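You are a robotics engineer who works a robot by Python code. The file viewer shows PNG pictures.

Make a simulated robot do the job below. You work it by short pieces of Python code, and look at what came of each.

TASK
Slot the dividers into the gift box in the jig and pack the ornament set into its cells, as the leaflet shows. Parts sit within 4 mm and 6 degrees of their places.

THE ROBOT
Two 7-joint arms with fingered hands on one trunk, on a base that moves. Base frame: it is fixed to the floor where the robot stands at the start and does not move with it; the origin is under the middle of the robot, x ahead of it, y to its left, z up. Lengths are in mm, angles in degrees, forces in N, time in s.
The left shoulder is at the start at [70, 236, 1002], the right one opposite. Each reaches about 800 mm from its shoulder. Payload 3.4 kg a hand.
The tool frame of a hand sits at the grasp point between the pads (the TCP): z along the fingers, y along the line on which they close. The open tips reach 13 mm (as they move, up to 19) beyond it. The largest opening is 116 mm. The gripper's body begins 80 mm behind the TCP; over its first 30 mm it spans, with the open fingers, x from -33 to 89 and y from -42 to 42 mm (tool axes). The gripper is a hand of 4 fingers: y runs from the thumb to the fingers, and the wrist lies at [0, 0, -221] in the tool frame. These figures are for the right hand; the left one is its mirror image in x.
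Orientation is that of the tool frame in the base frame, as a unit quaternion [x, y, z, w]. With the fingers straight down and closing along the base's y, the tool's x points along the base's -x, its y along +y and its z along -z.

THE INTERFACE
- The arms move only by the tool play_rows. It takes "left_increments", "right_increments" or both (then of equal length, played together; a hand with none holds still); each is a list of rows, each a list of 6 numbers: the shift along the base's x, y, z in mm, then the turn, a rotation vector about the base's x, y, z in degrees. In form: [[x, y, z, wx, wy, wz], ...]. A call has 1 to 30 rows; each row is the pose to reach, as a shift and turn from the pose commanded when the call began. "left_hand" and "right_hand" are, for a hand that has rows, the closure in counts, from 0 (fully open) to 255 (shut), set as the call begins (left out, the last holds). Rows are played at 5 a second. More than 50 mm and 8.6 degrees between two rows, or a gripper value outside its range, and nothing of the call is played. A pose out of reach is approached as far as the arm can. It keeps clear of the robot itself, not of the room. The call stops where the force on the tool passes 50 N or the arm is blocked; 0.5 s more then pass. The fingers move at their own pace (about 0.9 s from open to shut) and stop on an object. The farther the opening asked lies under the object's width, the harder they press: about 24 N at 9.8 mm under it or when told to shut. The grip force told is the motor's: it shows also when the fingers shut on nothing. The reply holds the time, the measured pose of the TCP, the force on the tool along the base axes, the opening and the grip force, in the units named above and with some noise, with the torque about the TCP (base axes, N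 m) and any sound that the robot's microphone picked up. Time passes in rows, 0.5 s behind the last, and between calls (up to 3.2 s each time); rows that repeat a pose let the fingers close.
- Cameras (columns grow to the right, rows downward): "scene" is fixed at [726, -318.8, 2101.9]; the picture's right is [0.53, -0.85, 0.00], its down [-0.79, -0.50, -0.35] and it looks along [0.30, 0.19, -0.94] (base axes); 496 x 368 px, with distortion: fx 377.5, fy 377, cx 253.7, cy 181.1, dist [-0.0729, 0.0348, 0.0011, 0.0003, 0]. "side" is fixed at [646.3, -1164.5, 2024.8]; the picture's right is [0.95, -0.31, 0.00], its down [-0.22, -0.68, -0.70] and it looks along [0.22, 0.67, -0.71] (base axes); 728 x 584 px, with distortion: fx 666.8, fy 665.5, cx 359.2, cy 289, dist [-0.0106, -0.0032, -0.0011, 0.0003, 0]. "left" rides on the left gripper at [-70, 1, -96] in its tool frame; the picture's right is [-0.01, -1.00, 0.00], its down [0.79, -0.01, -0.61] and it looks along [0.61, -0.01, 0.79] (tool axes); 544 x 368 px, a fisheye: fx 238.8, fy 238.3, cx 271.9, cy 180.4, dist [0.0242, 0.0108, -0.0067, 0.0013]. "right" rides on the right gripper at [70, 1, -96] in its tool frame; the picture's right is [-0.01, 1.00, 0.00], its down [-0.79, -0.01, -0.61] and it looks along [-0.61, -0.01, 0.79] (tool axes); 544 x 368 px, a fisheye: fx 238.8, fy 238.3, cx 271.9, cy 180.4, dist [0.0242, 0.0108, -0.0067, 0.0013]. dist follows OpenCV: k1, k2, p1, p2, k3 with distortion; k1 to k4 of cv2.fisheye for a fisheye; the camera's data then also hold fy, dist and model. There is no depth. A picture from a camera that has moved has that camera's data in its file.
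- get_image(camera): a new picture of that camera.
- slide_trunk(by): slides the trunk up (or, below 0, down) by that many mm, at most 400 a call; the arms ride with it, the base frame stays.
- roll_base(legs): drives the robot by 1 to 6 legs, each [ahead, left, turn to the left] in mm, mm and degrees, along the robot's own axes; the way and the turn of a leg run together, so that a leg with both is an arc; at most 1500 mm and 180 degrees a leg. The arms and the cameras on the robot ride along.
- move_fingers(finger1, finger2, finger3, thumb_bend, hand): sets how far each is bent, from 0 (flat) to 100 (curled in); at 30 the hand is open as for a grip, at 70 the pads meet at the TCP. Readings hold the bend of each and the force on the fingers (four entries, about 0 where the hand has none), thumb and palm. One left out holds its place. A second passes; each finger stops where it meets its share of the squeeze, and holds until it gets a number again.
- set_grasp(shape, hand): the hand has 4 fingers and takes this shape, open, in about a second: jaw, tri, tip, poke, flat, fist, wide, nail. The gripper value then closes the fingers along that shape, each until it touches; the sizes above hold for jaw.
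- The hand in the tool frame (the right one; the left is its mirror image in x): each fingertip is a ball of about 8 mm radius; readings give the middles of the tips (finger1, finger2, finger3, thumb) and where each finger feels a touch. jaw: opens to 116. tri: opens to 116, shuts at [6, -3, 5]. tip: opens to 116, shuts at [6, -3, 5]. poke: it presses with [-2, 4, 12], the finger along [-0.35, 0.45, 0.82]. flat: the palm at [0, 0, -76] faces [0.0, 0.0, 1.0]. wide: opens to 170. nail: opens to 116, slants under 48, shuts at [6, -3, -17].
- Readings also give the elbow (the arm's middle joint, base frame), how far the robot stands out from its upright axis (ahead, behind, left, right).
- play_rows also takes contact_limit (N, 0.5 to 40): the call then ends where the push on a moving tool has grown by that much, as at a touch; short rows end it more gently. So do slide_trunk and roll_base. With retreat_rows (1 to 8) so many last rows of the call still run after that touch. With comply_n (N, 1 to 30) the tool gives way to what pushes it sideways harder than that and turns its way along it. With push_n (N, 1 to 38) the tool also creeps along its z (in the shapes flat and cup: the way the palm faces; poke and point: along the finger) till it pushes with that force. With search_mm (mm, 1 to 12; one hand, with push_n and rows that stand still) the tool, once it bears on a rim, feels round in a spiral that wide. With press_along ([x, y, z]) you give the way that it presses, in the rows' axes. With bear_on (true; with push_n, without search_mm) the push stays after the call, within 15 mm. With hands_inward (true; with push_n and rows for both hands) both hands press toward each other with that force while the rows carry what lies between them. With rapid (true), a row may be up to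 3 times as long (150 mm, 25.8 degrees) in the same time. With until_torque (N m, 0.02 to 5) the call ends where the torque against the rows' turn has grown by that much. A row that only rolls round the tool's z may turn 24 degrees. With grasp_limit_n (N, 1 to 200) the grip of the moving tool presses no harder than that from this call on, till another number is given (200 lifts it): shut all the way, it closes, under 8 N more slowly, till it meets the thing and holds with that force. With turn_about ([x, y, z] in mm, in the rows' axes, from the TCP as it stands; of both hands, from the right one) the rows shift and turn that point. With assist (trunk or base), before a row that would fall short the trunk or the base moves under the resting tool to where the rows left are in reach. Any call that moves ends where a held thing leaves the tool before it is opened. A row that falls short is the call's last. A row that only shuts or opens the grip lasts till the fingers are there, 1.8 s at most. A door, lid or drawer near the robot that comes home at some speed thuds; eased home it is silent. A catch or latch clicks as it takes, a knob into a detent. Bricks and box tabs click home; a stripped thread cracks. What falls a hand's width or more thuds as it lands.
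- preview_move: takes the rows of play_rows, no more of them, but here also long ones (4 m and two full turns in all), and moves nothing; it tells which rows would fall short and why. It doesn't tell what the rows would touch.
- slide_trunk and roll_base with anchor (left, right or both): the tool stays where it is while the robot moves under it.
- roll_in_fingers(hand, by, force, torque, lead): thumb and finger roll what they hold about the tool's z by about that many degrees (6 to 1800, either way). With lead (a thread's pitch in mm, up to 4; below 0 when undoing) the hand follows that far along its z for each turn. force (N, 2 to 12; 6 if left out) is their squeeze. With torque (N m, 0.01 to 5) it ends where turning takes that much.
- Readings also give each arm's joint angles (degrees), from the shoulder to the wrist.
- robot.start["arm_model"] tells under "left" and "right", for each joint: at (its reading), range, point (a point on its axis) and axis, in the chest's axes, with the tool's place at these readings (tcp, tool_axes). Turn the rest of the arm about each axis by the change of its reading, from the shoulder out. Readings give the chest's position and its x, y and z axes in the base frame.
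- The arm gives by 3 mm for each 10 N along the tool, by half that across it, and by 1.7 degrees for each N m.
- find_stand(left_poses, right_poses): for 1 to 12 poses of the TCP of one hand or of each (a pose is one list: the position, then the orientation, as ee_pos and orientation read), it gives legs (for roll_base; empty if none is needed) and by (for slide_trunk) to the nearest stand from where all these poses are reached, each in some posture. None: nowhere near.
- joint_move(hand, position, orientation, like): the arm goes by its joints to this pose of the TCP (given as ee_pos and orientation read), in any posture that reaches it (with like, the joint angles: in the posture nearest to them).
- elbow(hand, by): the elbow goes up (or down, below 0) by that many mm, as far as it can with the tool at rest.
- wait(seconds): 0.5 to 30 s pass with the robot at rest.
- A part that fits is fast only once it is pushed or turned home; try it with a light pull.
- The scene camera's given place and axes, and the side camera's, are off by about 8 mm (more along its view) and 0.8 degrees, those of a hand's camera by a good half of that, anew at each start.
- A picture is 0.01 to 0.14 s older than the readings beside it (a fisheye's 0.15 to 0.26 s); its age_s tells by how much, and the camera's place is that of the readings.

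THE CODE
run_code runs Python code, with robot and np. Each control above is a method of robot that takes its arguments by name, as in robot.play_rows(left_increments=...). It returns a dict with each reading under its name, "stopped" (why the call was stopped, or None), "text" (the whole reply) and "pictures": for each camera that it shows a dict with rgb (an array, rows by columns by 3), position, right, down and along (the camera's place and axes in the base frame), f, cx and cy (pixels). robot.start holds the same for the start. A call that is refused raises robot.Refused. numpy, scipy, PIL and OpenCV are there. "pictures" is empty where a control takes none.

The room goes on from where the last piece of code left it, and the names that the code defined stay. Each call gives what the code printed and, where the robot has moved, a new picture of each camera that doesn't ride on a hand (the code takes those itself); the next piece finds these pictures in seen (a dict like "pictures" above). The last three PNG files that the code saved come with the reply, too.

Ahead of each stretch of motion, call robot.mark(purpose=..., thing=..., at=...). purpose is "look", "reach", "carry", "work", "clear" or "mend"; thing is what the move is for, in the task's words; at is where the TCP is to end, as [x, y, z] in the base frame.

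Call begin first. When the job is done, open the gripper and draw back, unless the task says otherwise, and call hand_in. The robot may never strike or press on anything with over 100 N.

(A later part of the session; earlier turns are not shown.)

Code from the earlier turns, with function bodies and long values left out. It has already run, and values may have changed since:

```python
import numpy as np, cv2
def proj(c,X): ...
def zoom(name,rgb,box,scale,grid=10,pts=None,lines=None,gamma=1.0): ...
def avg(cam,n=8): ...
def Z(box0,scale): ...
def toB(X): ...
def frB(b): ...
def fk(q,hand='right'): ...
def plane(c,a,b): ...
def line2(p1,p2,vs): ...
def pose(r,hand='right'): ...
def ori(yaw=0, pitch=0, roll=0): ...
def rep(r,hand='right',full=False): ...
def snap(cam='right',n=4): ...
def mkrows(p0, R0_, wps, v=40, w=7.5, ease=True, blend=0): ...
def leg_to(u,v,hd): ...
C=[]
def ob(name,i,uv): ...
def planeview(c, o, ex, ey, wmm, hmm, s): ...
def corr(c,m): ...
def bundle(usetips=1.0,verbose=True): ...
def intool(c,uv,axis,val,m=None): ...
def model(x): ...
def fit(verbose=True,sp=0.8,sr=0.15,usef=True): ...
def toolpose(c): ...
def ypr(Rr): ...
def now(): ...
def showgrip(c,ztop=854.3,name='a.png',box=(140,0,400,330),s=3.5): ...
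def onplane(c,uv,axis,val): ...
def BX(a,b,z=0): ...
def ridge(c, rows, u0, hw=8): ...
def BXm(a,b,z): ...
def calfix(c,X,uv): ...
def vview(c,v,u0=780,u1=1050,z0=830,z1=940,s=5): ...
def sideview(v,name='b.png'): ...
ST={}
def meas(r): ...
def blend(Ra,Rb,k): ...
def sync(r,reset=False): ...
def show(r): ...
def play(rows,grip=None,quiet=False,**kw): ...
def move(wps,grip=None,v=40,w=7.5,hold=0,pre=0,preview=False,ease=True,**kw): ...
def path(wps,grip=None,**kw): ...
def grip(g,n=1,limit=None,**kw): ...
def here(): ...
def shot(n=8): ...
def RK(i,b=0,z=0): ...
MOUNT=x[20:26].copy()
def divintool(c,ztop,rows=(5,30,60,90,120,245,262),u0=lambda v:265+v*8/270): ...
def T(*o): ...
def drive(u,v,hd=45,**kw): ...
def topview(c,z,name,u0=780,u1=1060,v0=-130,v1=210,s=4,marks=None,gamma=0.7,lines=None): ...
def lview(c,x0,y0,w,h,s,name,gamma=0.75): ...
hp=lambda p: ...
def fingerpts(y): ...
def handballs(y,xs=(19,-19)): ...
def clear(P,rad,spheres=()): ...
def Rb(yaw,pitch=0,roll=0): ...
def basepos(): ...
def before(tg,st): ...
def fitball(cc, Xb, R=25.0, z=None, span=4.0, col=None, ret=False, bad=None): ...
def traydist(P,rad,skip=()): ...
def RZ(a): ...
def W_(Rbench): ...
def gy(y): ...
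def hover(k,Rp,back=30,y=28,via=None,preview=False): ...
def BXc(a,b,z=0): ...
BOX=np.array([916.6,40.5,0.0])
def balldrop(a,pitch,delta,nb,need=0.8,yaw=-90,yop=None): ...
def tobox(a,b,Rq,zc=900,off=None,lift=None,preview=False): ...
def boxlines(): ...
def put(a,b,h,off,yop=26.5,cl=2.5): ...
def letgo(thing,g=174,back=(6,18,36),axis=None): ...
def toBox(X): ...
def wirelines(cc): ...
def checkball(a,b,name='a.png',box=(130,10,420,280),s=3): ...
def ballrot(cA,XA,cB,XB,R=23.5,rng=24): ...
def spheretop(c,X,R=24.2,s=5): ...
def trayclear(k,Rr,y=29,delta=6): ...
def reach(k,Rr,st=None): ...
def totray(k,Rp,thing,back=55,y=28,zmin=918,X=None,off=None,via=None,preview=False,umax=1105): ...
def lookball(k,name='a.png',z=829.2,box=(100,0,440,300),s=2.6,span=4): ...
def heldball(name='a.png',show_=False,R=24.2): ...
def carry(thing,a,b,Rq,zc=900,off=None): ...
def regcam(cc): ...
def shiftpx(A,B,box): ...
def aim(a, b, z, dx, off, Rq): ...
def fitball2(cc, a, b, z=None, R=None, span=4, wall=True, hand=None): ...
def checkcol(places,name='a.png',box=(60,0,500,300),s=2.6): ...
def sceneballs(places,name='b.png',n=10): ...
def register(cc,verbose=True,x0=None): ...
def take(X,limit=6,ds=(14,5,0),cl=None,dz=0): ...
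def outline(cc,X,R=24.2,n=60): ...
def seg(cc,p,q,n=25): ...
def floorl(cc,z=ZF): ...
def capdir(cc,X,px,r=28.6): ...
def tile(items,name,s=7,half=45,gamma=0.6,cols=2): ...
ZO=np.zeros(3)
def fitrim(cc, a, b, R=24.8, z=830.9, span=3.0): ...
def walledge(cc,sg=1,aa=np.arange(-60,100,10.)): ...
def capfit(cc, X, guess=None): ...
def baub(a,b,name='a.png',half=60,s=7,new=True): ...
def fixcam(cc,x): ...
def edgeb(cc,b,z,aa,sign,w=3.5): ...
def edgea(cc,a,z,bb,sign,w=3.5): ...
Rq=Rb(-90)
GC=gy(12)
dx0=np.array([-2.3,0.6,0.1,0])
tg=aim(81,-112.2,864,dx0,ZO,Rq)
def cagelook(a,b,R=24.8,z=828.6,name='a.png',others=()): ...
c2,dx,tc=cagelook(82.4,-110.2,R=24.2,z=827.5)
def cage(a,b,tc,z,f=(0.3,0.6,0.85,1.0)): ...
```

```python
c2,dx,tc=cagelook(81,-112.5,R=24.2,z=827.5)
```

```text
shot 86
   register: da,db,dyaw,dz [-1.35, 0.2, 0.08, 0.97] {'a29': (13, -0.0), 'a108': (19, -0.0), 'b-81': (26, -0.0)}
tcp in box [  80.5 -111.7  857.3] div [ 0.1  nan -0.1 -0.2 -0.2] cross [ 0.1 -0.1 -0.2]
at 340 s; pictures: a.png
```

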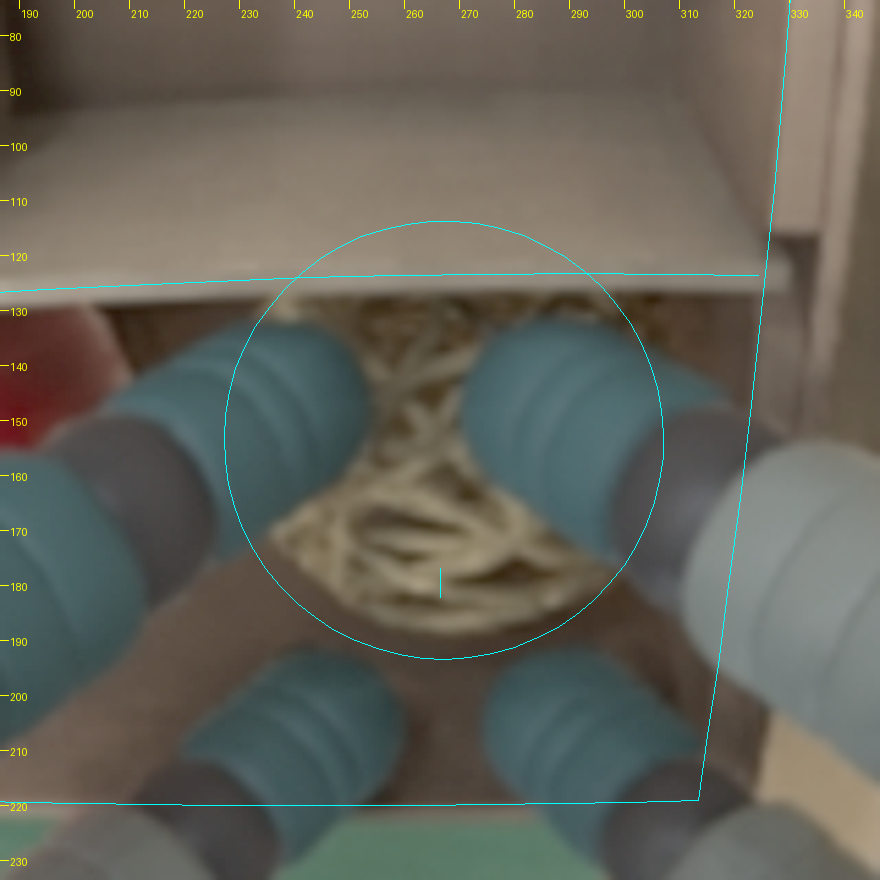

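```python
h=here(); print(h)
r=path([(h+np.array(d),W_(Rq)) for d in ([0,-0.8,1.0],[-0.2,-2,1.8],[-0.4,-3.2,2.2],[-0.5,-4.0,2.4])]); print(r.get('right_touch'))
```

```text
[996.  -71.1 855.7]
t 340.8 stop None | est [996.5 -74.1 860.2] [-89.76, 0.09, 0.27] meas [996.9 -73.8 860.4] F [-0.   1.6  5.2] M [0.1, -0.07, -0.01] gap 8.1 grip 0.0 ff [5.0, 0.0, 0.2, 0.0, 0.0, 0.0]
   tips [[18.6, 12.4, 5.7], [-18.6, 11.5, 4.9], [-19.0, -12.3, 5.5], [17.2, -12.8, 4.9]] q [44.5, 82.2, -52.5, 106.3, 82.4, -83.7, 66.7] chest 1146.6 base [410.8 -67.8] 44.3
[[14.5, 12.7, 14.1], None, None, None]
at 341 s; pictures: scene, side
```

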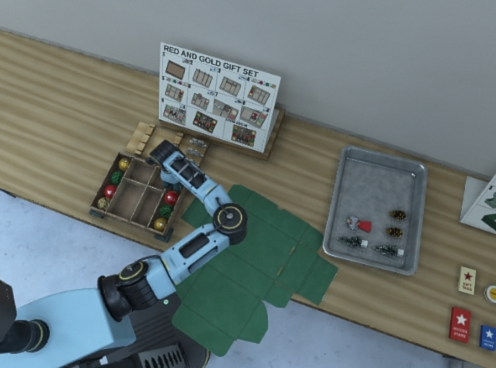

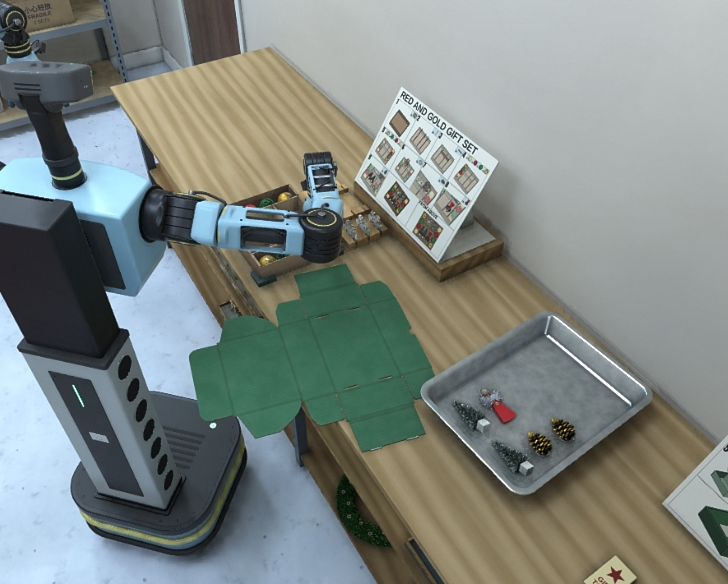

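```python
c2,dx,tc=cagelook(81,-112.5,R=24.2,z=827.5)
```

```text
shot 87
   register: da,db,dyaw,dz [-1.0, -1.45, 0.07, 1.6] {'a29': (13, -0.0), 'a108': (18, -0.0), 'b-81': (28, -0.0)}
tcp in box [  80.7 -113.3  858.6] div [-0.2 -0.2 -0.2 -0.2 -0.2] cross [-0.1 -0.1 -0.1]
at 341 s; pictures: a.png
```

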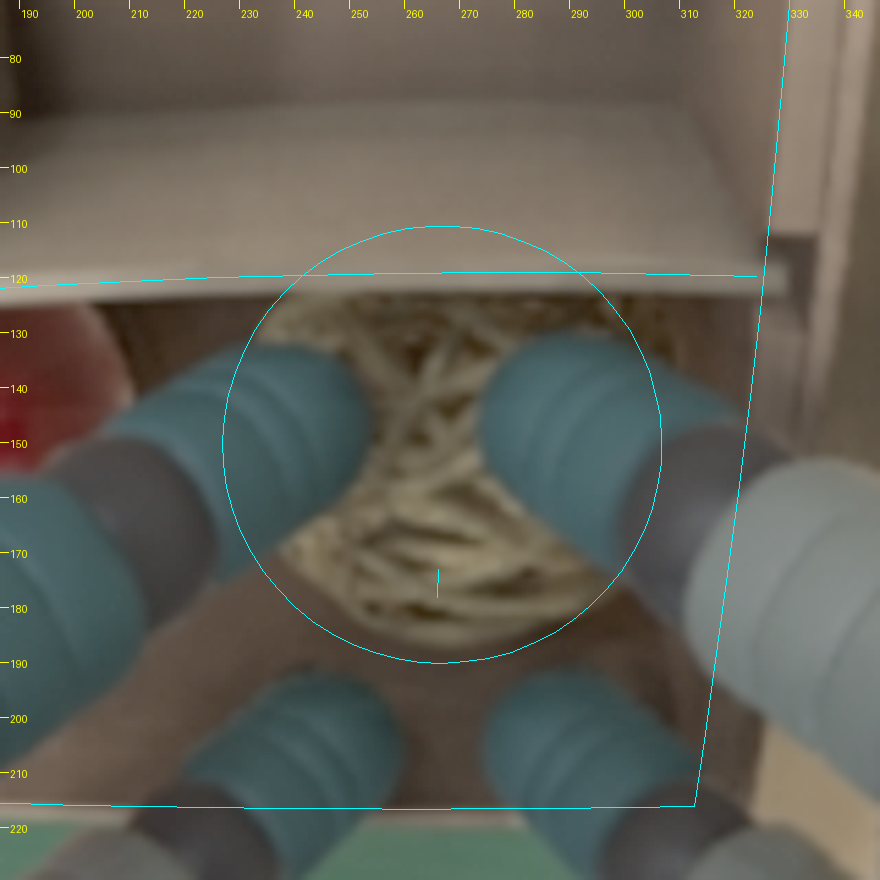

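```python
h=here(); print(h)
r=path([(h+np.array(d),W_(Rq)) for d in ([-1,-0.8,0.6],[-2.3,-1.8,1.3],[-3.4,-2.6,1.9],[-3.5,-2.7,2.2])]); print(r.get('right_touch'))
h=here()
robot.mark(purpose='mend',thing='red bauble, right column',at=frB(BXc(26,-112,857)).tolist())
tg=aim(23,-111.5,866,np.array([-1.2,0.2,0.05,0]),ZO,Rq)
r=path([(h+[0,0,5],W_(Rq)),(h+[-5,1,14],W_(Rq)),((h+tg)/2+[0,0,17],W_(Rq)),(tg+[6,0,9],W_(Rq)),(tg+[0,0,3],W_(Rq)),(tg,W_(Rq))])
```

```text
[995.9 -74.8 858.3]
t 342.1 stop None | est [994.  -76.3 861.2] [-89.72, 0.06, 0.2] meas [994.6 -76.  861.3] F [1.5 3.9 1.8] M [0.08, -0.07, 0.02] gap 8.9 grip 0.0 ff [1.4, 1.4, 2.4, 0.0, 0.0, 0.0]
   tips [[19.0, 12.9, 4.7], [-18.7, 13.0, 5.4], [-19.8, -10.6, 4.2], [17.2, -12.8, 4.9]] q [44.2, 83.2, -52.5, 107.4, 82.9, -83.4, 67.0] chest 1147.2 base [410.8 -67.8] 44.3
[[14.0, 15.8, 14.9], [-24.3, 13.0, 4.9], [-25.1, -10.5, 4.5], None]
t 344.1 stop None | est [937.8 -71.9 865.3] [-90.13, 0.12, -0.2] meas [937.9 -71.9 865.3] F [0.1 0.4 0.2] M [0.01, -0.01, 0.02] gap 9.0 grip 0.1 ff [0.0, 0.0, 0.0, 0.1, 0.0, 0.0]
   tips [[19.1, 12.8, 5.7], [-19.8, 12.2, 3.4], [-19.0, -12.6, 6.0], [17.2, -12.8, 4.9]] q [42.5, 87.6, -52.9, 120.5, 82.9, -82.2, 77.3] chest 1147.5 base [410.8 -67.9] 44.3
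at 344 s; pictures: scene, side
```

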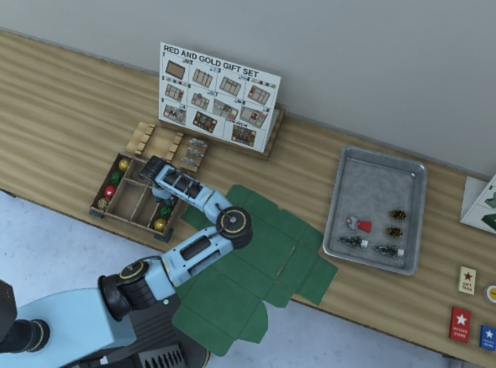

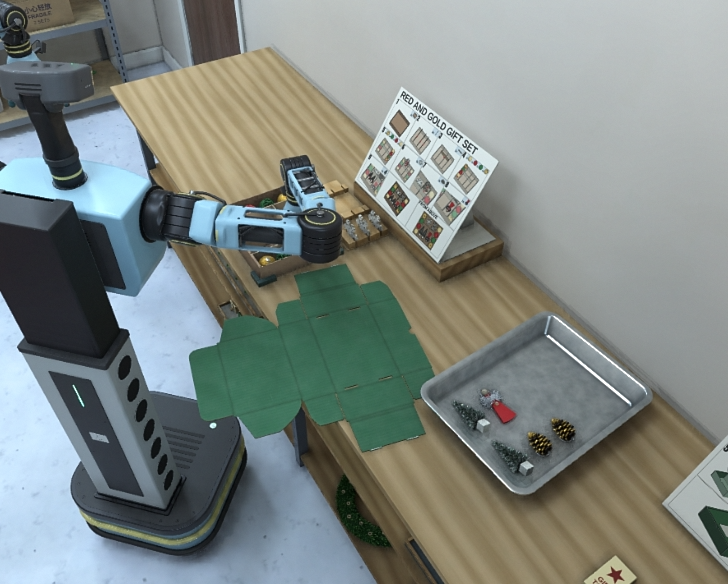

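```python
c2,dx,tc=cagelook(21,-110)
zoom('b.png',C[-1]['rgb'],(70,80,440,240),3.4,grid=0,gamma=0.7,lines=wirelines(c2)+[outline(c2,BXc(a,-112.5,827.5),24.2) for a in (-81,-27,81)])
```

```text
shot 88
   register: da,db,dyaw,dz [-2.25, 0.33, 0.04, -0.91] {'a-108': (28, 0.0), 'a29': (12, -0.1), 'a108': (30, -0.0), 'b-81': (31, 0.0)}
tcp in box [  23.4 -112.7  866.2] div [ nan -0.1  0.2  0.2  0.1] cross [-0.2  0.2 -0.2]
at 344 s; pictures: a.png, b.png
```

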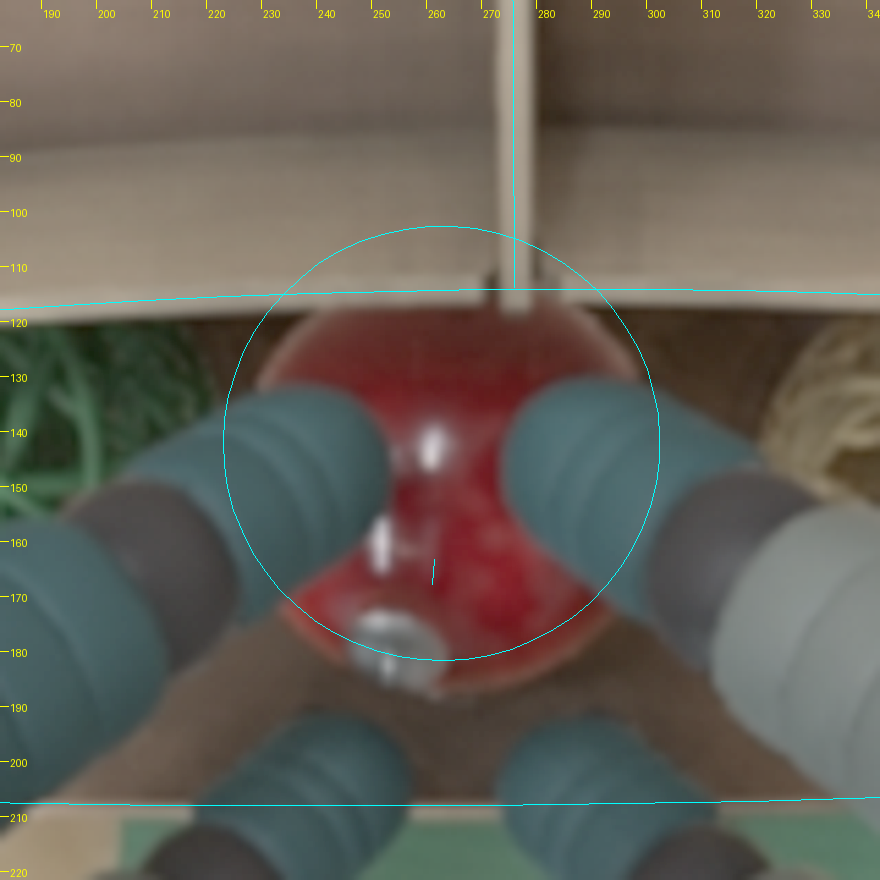

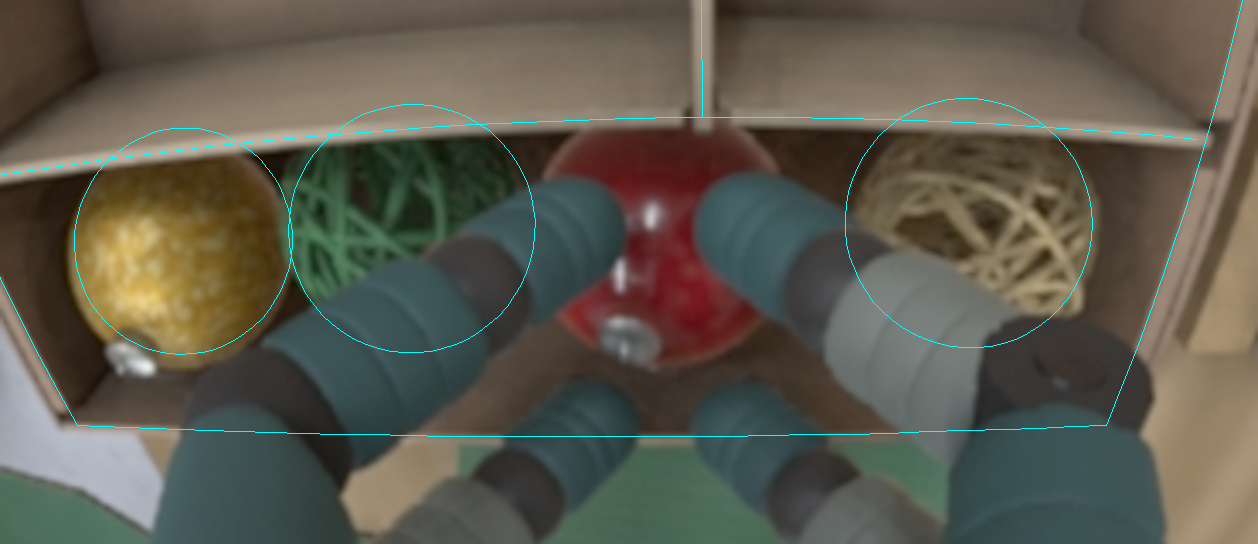

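```python
r=cage(tc[0]+2.3,tc[1]+1.2,tc,856.6,f=(0.25,0.5,0.7,0.87,1.0))
```

```text
t 345.4 stop None | est [940.3 -70.4 857. ] [-90.11, 0.07, -0.14] meas [940.4 -70.3 857.1] F [ 0.8 -0.2  0.2] M [-0.02, 0.03, 0.0] gap 9.0 grip 0.1 ff [0.1, 0.0, 0.0, 0.0, 0.0, 0.0]
   tips [[19.1, 12.8, 5.7], [-19.8, 12.2, 3.4], [-19.0, -12.6, 6.0], [17.2, -12.8, 4.9]] q [41.9, 86.5, -53.3, 119.2, 81.9, -81.6, 77.0] chest 1147.5 base [410.8 -67.9] 44.3
None
at 346 s; pictures: scene, side
```

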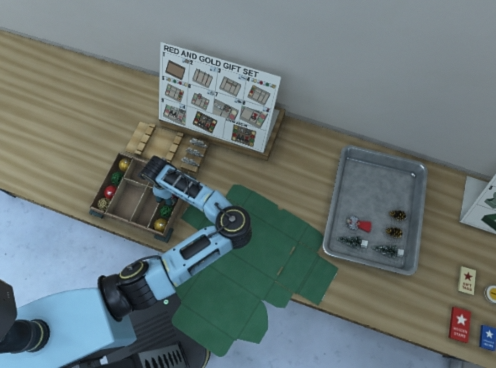

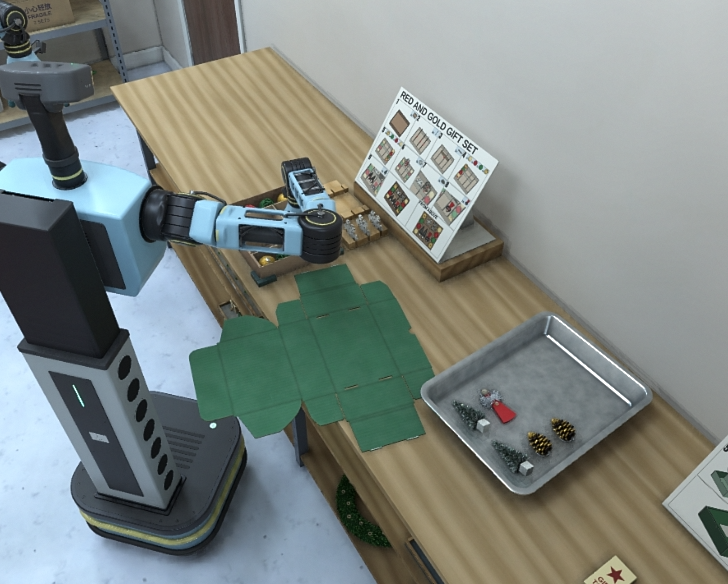

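```python
c2,dx,tc=cagelook(25.5,-111.5,z=829.5)
```

```text
shot 89
   register: da,db,dyaw,dz [-2.33, 0.35, 0.05, 1.17] {'a-108': (25, -0.0), 'a29': (12, 0.2), 'a108': (32, -0.2), 'b-81': (28, 0.0)}
tcp in box [  26.  -111.2  855.8] div [nan nan 0.2 nan 0.1] cross [-0.1 -0.4 -0.2]
at 346 s; pictures: a.png
```

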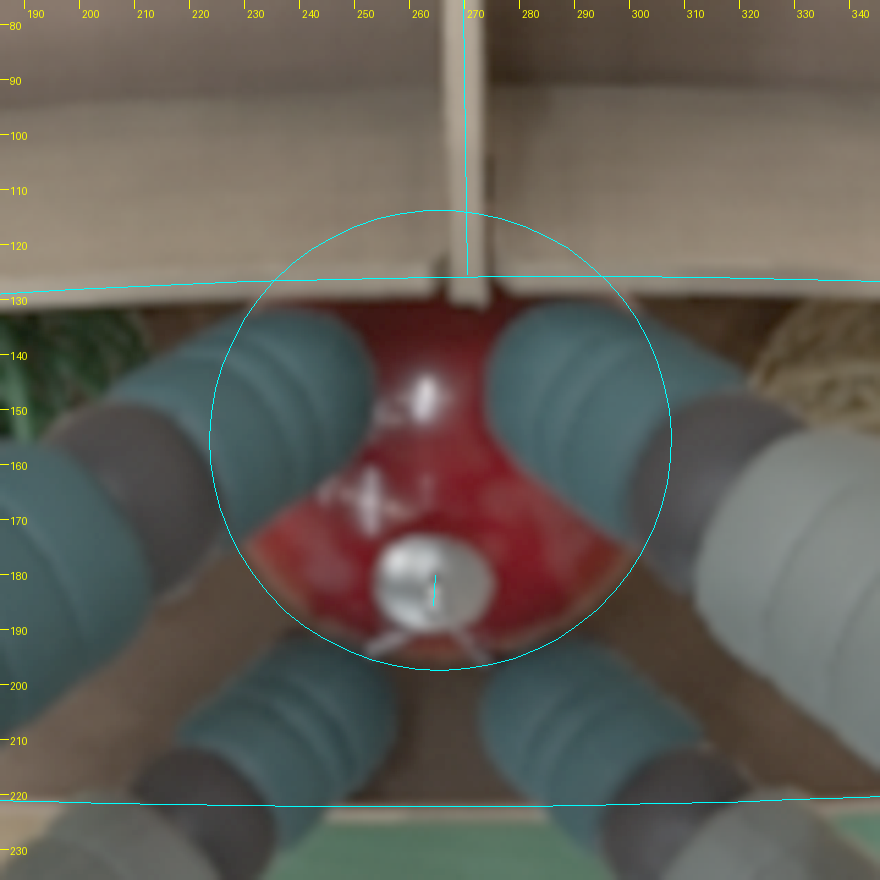

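```python
h=here(); h1=h+[0.7,-1.5,-0.4]
tg=aim(-82,-113.5,866,np.array([-1.2,0.6,0.05,0]),ZO,Rq)
r=path([(h+[0.3,-0.7,-0.3],W_(Rq)),(h1,W_(Rq)),(h1,W_(Rq)),(h1+[0,0,4],W_(Rq)),(h1+[-3,0,15],W_(Rq))]); print(r.get('right_touch'))
robot.mark(purpose='mend',thing='gold bauble, right column',at=frB(BXc(-81,-110.5,857)).tolist())
h=here()
r=path([(h+[-25,0,7],W_(Rq)),(h+[-65,0,8],W_(Rq)),(tg+[8,0,10],W_(Rq)),(tg+[0,0,3],W_(Rq)),(tg,W_(Rq))])
```

```text
t 347.2 stop None | est [938.  -72.  871.3] [-90.06, -0.15, 0.1] meas [938.  -72.  871.2] F [ 0.1 -0.2 -0.1] M [-0.02, -0.03, 0.01] gap 7.7 grip 0.1 ff [0.0, 0.0, 0.0, 0.1, 0.0, 0.1]
   tips [[19.1, 12.8, 5.7], [-18.8, 12.6, 5.3], [-19.0, -12.6, 6.0], [17.2, -12.8, 4.9]] q [42.8, 87.9, -52.2, 120.4, 83.9, -82.5, 76.9] chest 1147.5 base [410.8 -67.9] 44.3
None
t 348.5 stop None | est [832.8 -72.2 866.3] [-90.04, -0.16, -0.12] meas [832.6 -72.  866.5] F [-0.4 -0.   0.1] M [-0.02, 0.03, -0.01] gap 8.3 grip 0.0 ff [0.0, 0.1, 0.1, 0.0, 0.1, 0.0]
   tips [[19.1, 12.8, 5.7], [-18.8, 12.6, 5.3], [-19.0, -12.6, 6.0], [17.4, -12.9, 4.9]] q [39.5, 92.4, -54.2, 141.7, 79.5, -79.6, 95.4] chest 1147.5 base [410.8 -67.9] 44.3
at 349 s; pictures: scene, side
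```

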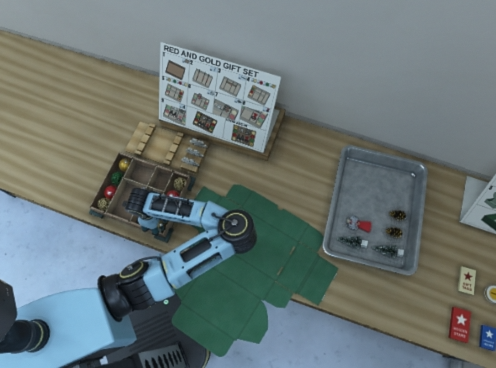

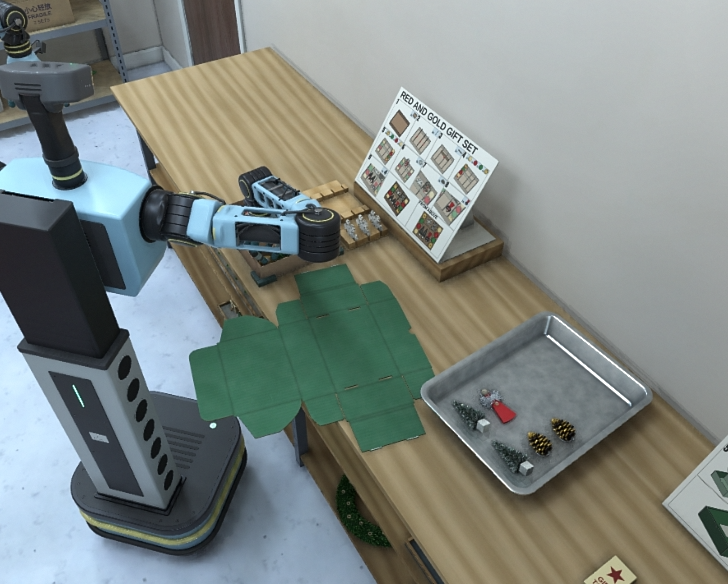

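```python
c2,dx,tc=cagelook(-83.2,-115,z=829.5)
zoom('b.png',C[-1]['rgb'],(180,80,520,240),3.6,grid=0,gamma=0.7,lines=wirelines(c2)+[outline(c2,BXc(a,-112.5,828.5),24.4) for a in (-27,27,81)])
```

```text
shot 90
   register: da,db,dyaw,dz [-3.01, 0.3, -0.03, 0.61] {'a-108': (20, 0.0), 'a29': (13, -0.2), 'a108': (8, 2.0), 'b-81': (24, -0.0)}
tcp in box [ -80.7 -113.   865.7] div [-0.4 -0.4 -0.4 -0.1 -0.4] cross [0.1 0.1 0.1]
at 349 s; pictures: a.png, b.png
```

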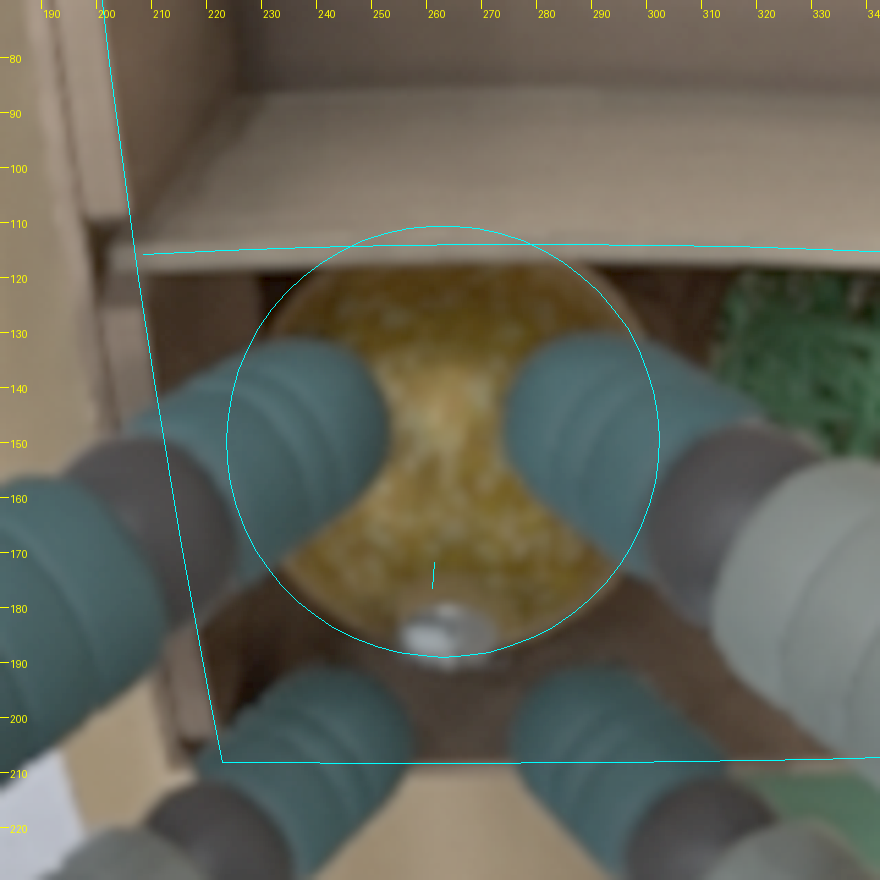

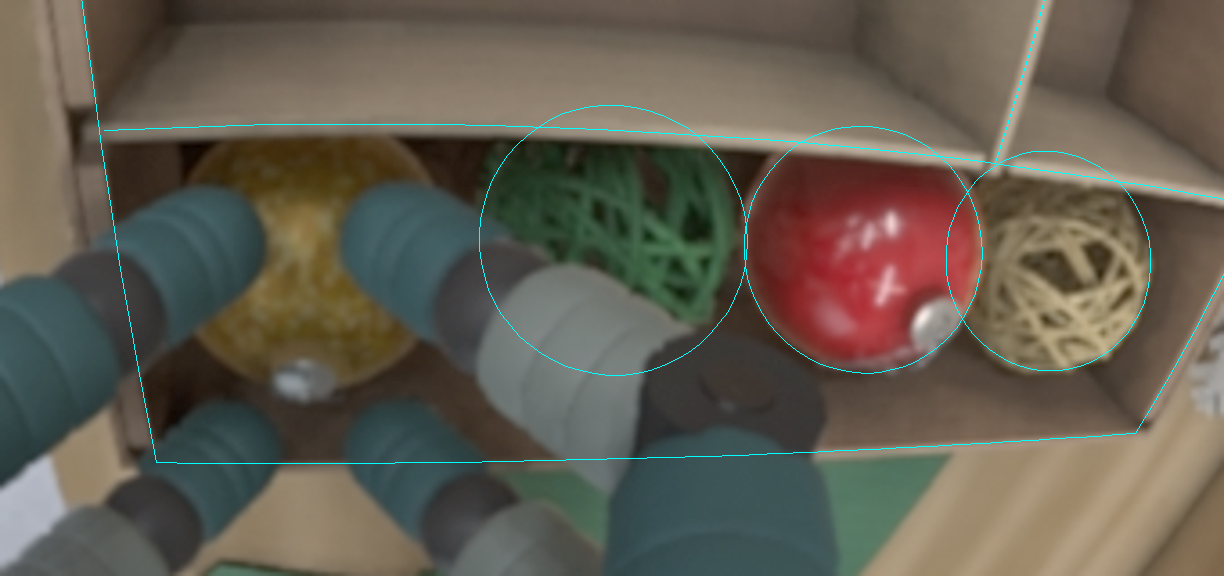

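```python
r=cage(tc[0]-0.4,tc[1]+2.6,tc,856.8,f=(0.25,0.5,0.7,0.87,1.0))
```

```text
t 350.7 stop None | est [831.8 -70.2 857. ] [-90.06, -0.13, -0.11] meas [831.5 -70.4 857.2] F [0.9 0.2 1.2] M [0.02, 0.01, -0.01] gap 8.8 grip 0.0 ff [0.7, 0.5, 0.0, 0.0, 1.3, 0.0]
   tips [[18.6, 13.6, 4.5], [-18.8, 12.7, 4.5], [-19.0, -11.9, 4.1], [18.9, -12.3, 4.8]] q [38.4, 91.5, -55.1, 141.2, 77.6, -78.7, 95.8] chest 1147.5 base [410.8 -67.9] 44.3
[[13.9, 14.3, 14.9], [-13.7, 13.1, 13.5], None, [14.3, -14.3, 14.2]]
at 351 s; pictures: scene, side
```

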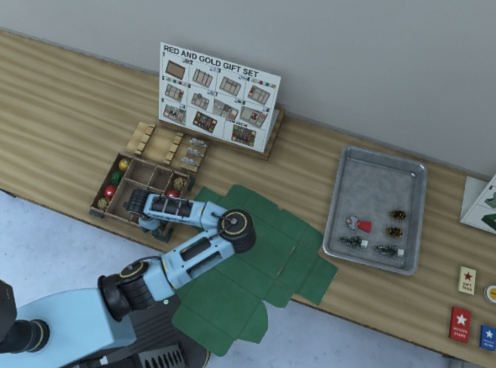

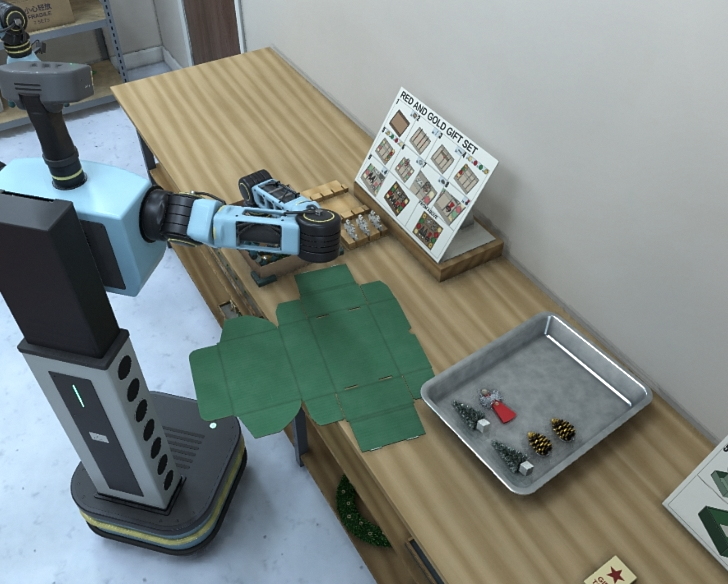

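```python
c2,dx,tc=cagelook(-81,-110.3,z=829.5)
```

```text
shot 91
   register: da,db,dyaw,dz [-1.78, 1.18, -0.08, 3.05] {'a-108': (18, 0.0), 'a29': (11, 0.0), 'b-81': (20, 0.0)}
tcp in box [ -82.8 -112.   854. ] div [nan nan 0.2 0.2 nan] cross [-0.2 -0.1 -0.2]
at 351 s; pictures: a.png
```

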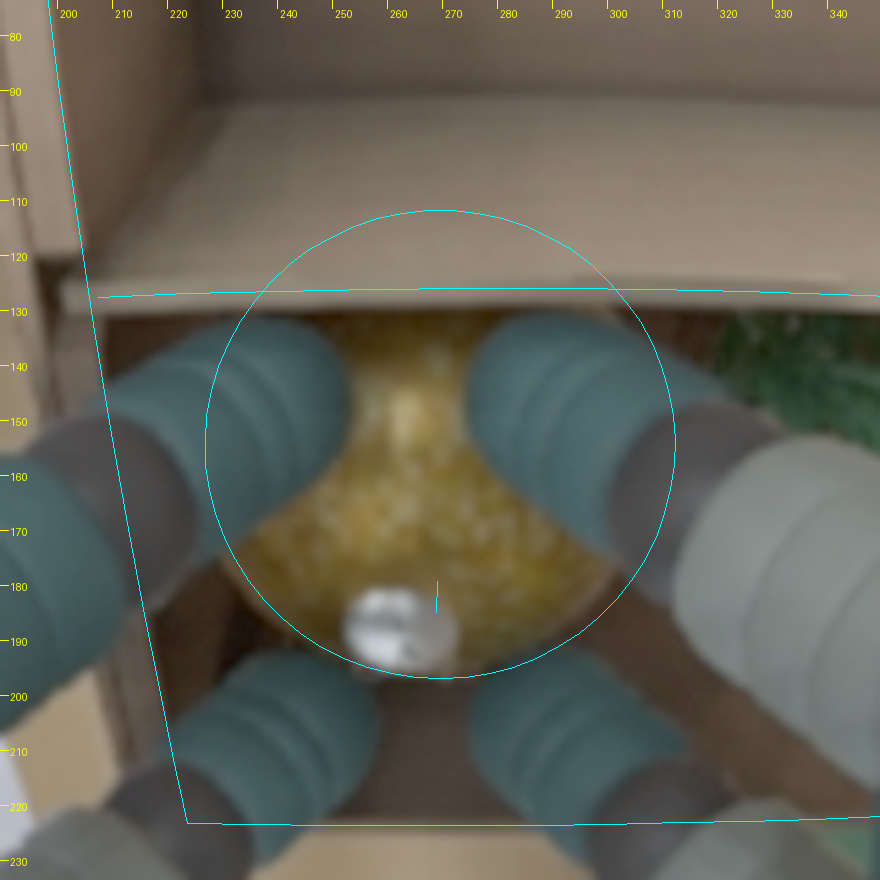

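```python
h=here(); h1=h+[1.7,0.2,0]
r=path([(h+[0.8,0.1,0],W_(Rq)),(h1,W_(Rq)),(h1,W_(Rq)),(h1+[0,0,4],W_(Rq)),(h1+[2,-1,17],W_(Rq))]); print(r.get('right_touch'))
h=here()
robot.mark(purpose='clear',thing='gold bauble, right column',at=frB(h+[50,-12,42]).tolist())
r=path([(h+[12,-3,20],W_(Rq)),(h+[34,-9,35],W_(Rq)),(h+[50,-12,42],W_(Rq))])
```

```text
t 352.3 stop None | est [835.6 -72.5 872.6] [-90.01, -0.16, -0.11] meas [835.5 -73.3 872. ] F [-0.4 -0.7 -1.2] M [0.01, -0.04, 0.01] gap 7.9 grip 0.1 ff [0.0, 0.0, 0.1, 0.1, 0.0, 0.0]
   tips [[19.5, 11.5, 5.7], [-18.8, 12.7, 4.5], [-19.0, -11.9, 4.1], [18.9, -12.3, 4.8]] q [39.9, 93.4, -53.3, 141.6, 81.1, -79.7, 94.4] chest 1147.5 base [410.8 -67.9] 44.3
None
t 353.3 stop None | est [884.5 -85.2 914.7] [-90.07, -0.23, -0.04] meas [883.9 -85.9 914.4] F [ 0.1 -0.2  0.1] M [-0.01, -0.01, 0.01] gap 7.9 grip 0.0 ff [0.0, 0.0, 0.0, 0.1, 0.1, 0.0]
   tips [[19.5, 11.5, 5.7], [-18.8, 12.7, 4.5], [-19.0, -11.9, 4.1], [18.9, -12.3, 4.8]] q [44.2, 97.4, -48.4, 134.1, 91.2, -83.5, 83.2] chest 1147.5 base [410.8 -67.9] 44.3
at 353 s; pictures: scene, side
```

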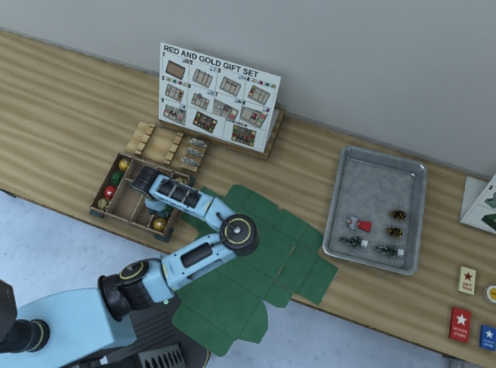

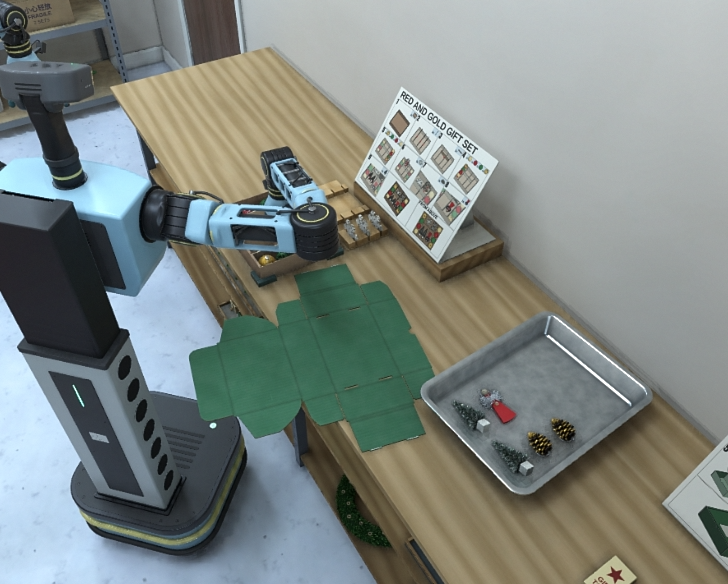

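```python
c=shot(6); cc=corr(c,MOUNT); c2,dx=regcam(cc); print('tcp in box',toBox(toB(c['p'])-[dx[0],dx[1],dx[3]]))
L=[]
for a,b in ((-81.5,-110.3),(26.5,-112)):
    X,e=fitrim(c2,a,b,z=829); px=capfit(c2,X); capdir(c2,X,px,28.3); L+=[px+np.array([[-2,0],[2,0]]),px+np.array([[0,-2],[0,2]])]
for a,b in ((-28.5,-111.5),(81,-112)): fitball2(c2,a,b,z=827.8,R=23.8)
zoom('b.png',c['rgb'],(150,30,450,160),4.2,grid=0,gamma=0.7,lines=L+wirelines(c2)+[outline(c2,BXc(a,-112.5,828.5),24.5) for a in (-81,-27,27,81)])
```

```text
shot 92
   register: da,db,dyaw,dz [1.75, 0.41, -0.03, 4.25] {'a-108': (31, -0.0), 'a29': (10, -0.1), 'a108': (33, 0.0), 'b-81': (39, 0.0)}
tcp in box [ -33.8 -126.1  910.4]
   rim: in box [ -81.  -111.6] R 24.8 inliers 87 of 96
   cap tilt toward u 0.2, toward v -8.1
   rim: in box [  26.1 -111. ] R 24.9 inliers 81 of 94
   cap tilt toward u -0.5, toward v 1.4
   ball [888.5 -69.3 827.8] R 24.2 inliers 54 of 71
   in box [ -28.4 -110. ] inliers 47 of 63 wanted -28.5 -111.5
   ball [996.5 -73.4 827.8] R 25.7 inliers 24 of 42
   in box [  82.8 -114.2] inliers 12 of 25 wanted 81 -112
at 353 s; pictures: b.png
```

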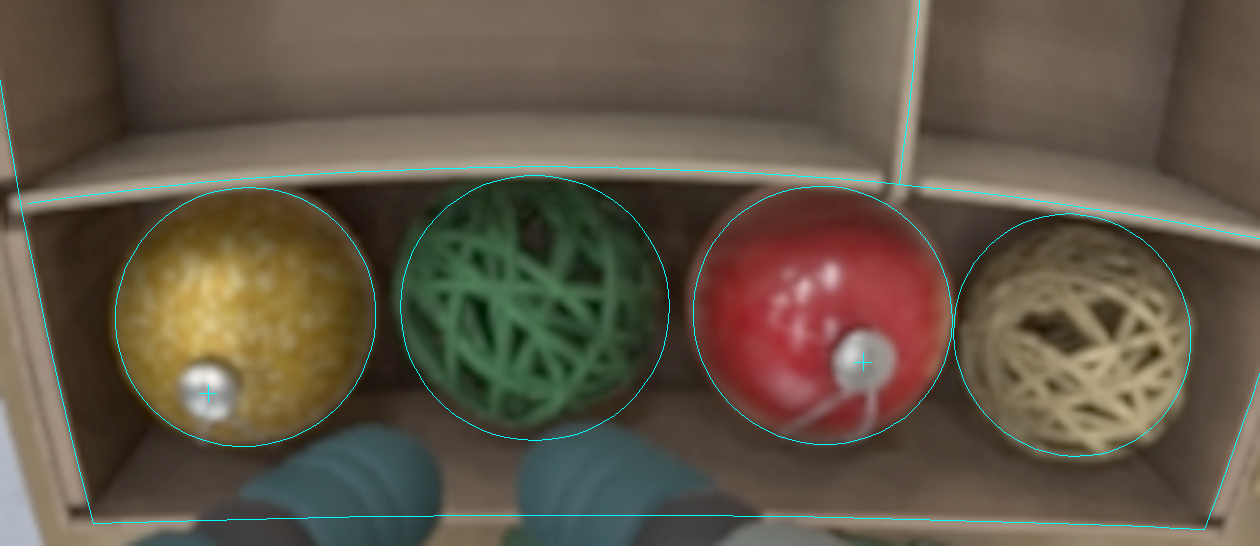

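```python
robot.mark(purpose='mend',thing='green ball, right column',at=frB(BXc(-26,-114,856)).tolist())
tg=aim(-28.8,-110.9,863,np.array([-1.8,0.4,0.0,0]),ZO,Rq)
r=path([(tg+[-1,-9,36],W_(Rq)),(tg+[0,-3,18],W_(Rq)),(tg+[0,0,6],W_(Rq)),(tg,W_(Rq))])
```

```text
t 354.6 stop None | est [888.3 -69.5 863.1] [-90.02, 0.17, -0.06] meas [889.  -69.6 863. ] F [-0.2 -0.4  0. ] M [0.01, 0.02, 0.01] gap 7.9 grip 0.0 ff [0.1, 0.0, 0.0, 0.1, 0.0, 0.0]
   tips [[19.5, 11.5, 5.7], [-18.8, 12.7, 4.5], [-19.0, -11.9, 4.1], [18.9, -12.3, 4.8]] q [39.0, 90.2, -52.1, 130.8, 81.2, -80.0, 85.9] chest 1147.5 base [410.8 -67.9] 44.3
at 355 s; pictures: scene, side
```

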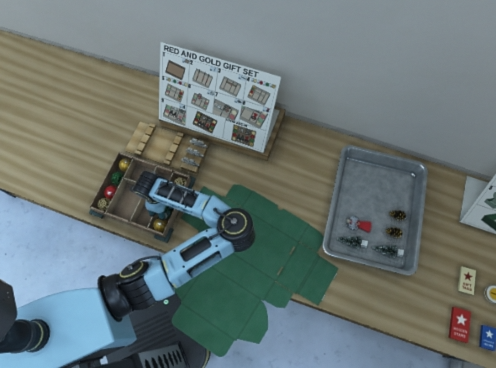

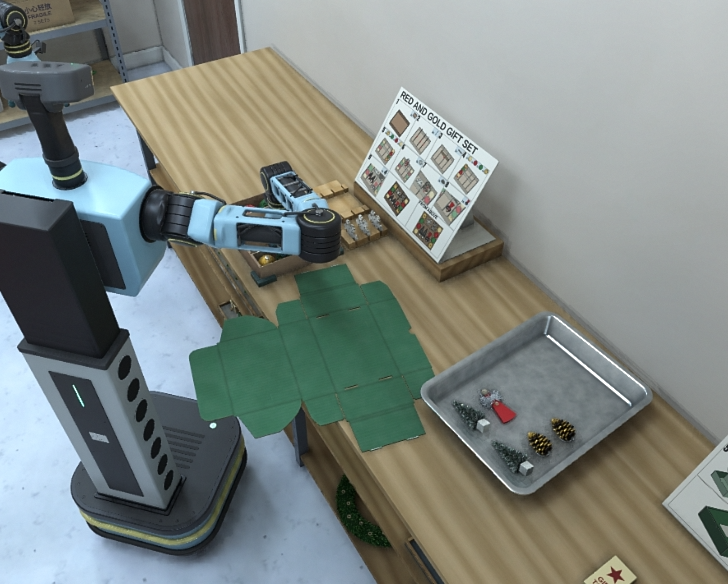

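```python
c2,dx,tc=cagelook(-28.7,-110.7,R=24,z=828)
```

```text
shot 93
   register: da,db,dyaw,dz [-1.12, 0.51, -0.14, 1.55] {'a-108': (28, -0.0), 'a29': (13, -0.1), 'a108': (28, 0.0), 'b-81': (27, -0.0)}
tcp in box [ -26.9 -110.6  861.5] div [-0.2 -0.2  0.2 -0.1 -0.2] cross [ 0.2  0.1 -0.1]
at 355 s; pictures: a.png
```

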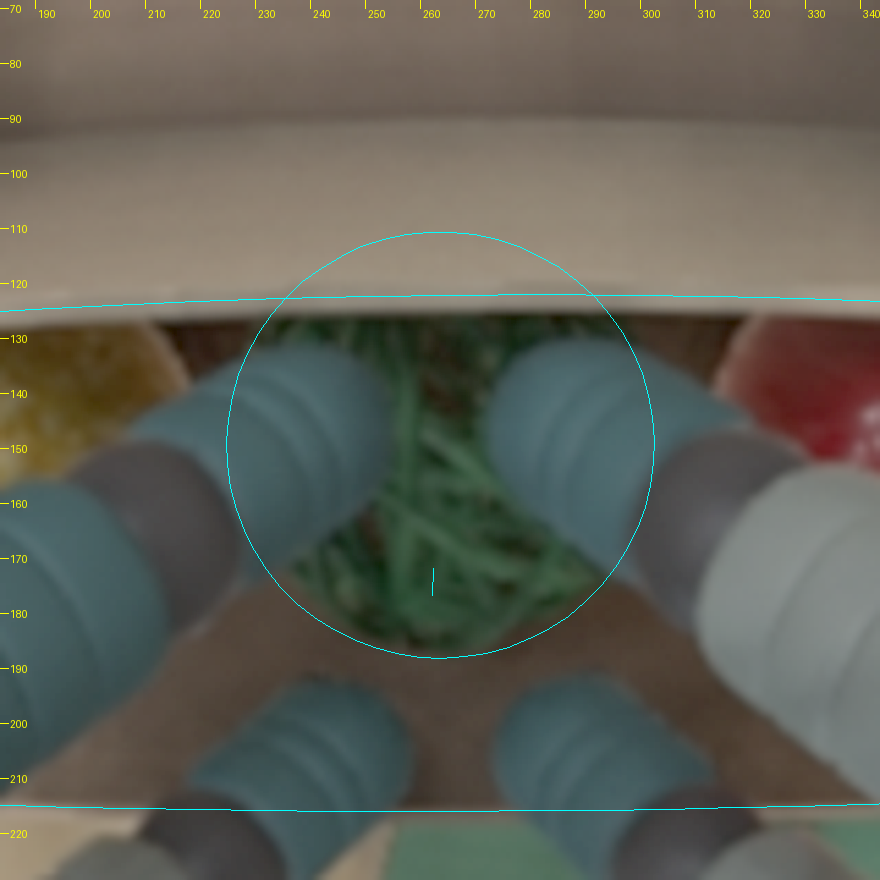

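```python
h=here(); p0=toB(ST['p']); h=p0+(h-p0)*0.6; print(h)
r=path([(h+np.array(d),W_(Rq)) for d in ([-0.6,0.5,-3],[-0.9,0.7,-5.3],[-0.7,0.3,-6.4],[0.2,-1.2,-6.4],[1.1,-2.7,-6.1],[1.9,-4.1,-5.7])]); print(r.get('right_touch'))
```

```text
[887.8 -69.3 863.2]
t 356.2 stop None | est [889.4 -72.9 857. ] [-90.01, 0.16, -0.01] meas [889.2 -72.6 856.8] F [-0.6  0.4  1.1] M [0.02, 0.01, 0.0] gap 7.9 grip 0.0 ff [0.1, 0.0, 0.4, 0.0, 0.3, 0.0]
   tips [[19.5, 11.5, 5.7], [-18.8, 12.7, 4.5], [-19.0, -11.9, 4.1], [18.9, -12.3, 4.8]] q [38.3, 91.0, -52.8, 130.6, 80.7, -78.4, 85.3] chest 1147.5 base [410.8 -67.9] 44.3
[None, None, None, [14.8, -12.9, 13.7]]
at 357 s; pictures: scene, side
```

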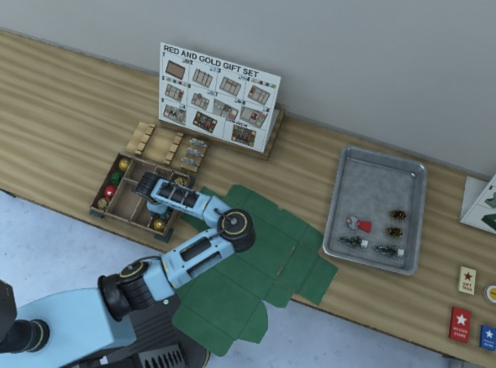

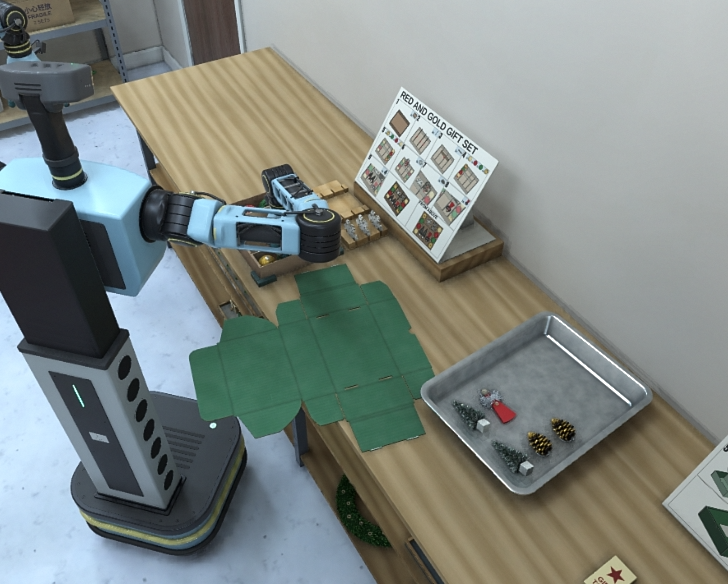

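```python
c2,dx,tc=cagelook(-27,-112.5,R=24,z=828)
```

```text
shot 94
   register: da,db,dyaw,dz [-2.24, 0.66, -0.08, 2.16] {'a-108': (29, -0.0), 'a29': (12, -0.3), 'a108': (25, 0.0), 'b-81': (31, -0.0)}
tcp in box [ -24.8 -114.1  854.8] div [-0.1 -0.2  0.2  0.1 -0.2] cross [0.4 0.2 0.2]
at 357 s; pictures: a.png
```

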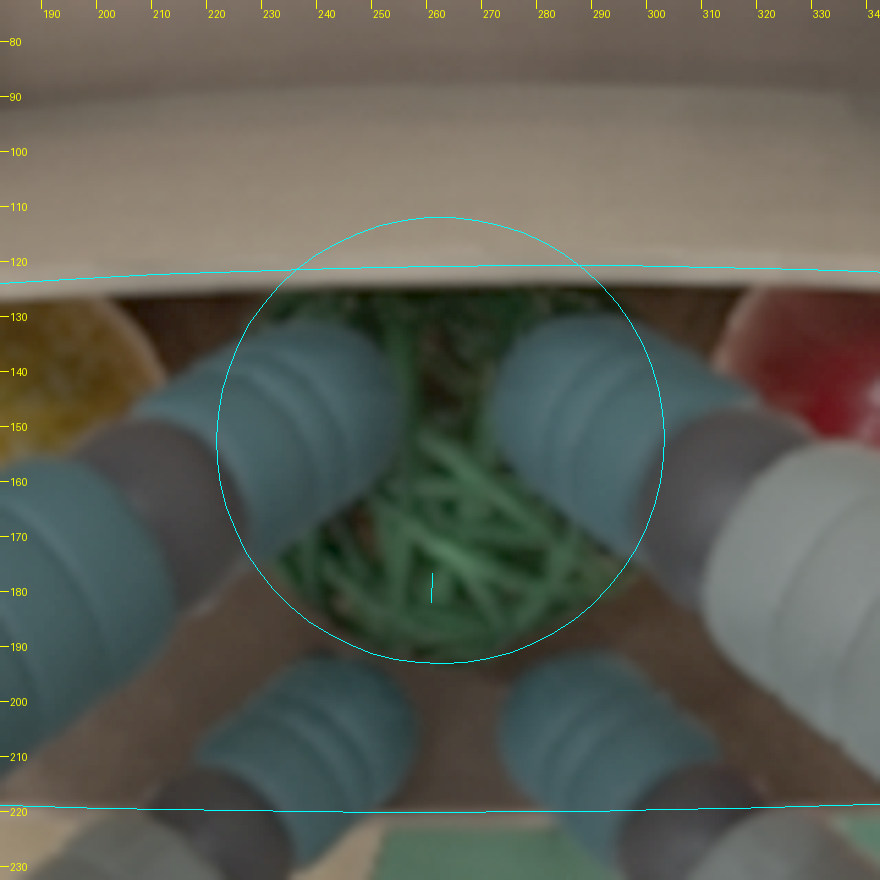

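```python
h=here()
robot.mark(purpose='mend',thing='gold bauble, right column',at=frB(BXc(-81,-110,857)).tolist())
tg=aim(-81,-110.8,864,np.array([-2.3,0.7,0.0,0]),ZO,Rq)
r=path([(h+[0,0,4],W_(Rq)),(h+[-4,1,14],W_(Rq)),((h+tg)/2+[0,0,18],W_(Rq)),(tg+[6,0,10],W_(Rq)),(tg+[0,0,4],W_(Rq)),(tg,W_(Rq))])
```

```text
t 358.8 stop None | est [833.2 -70.6 864.5] [-90.03, 0.05, -0.08] meas [833.1 -70.9 864.6] F [-0.  -0.1  0. ] M [-0.03, 0.01, -0.01] gap 8.0 grip 0.1 ff [0.0, 0.1, 0.0, 0.1, 0.0, 0.1]
   tips [[19.5, 11.5, 5.7], [-18.7, 13.1, 4.5], [-19.0, -11.9, 4.1], [18.9, -12.3, 4.8]] q [37.6, 92.1, -52.6, 141.6, 79.1, -79.5, 95.5] chest 1147.5 base [410.8 -67.9] 44.3
at 359 s; pictures: scene, side
```

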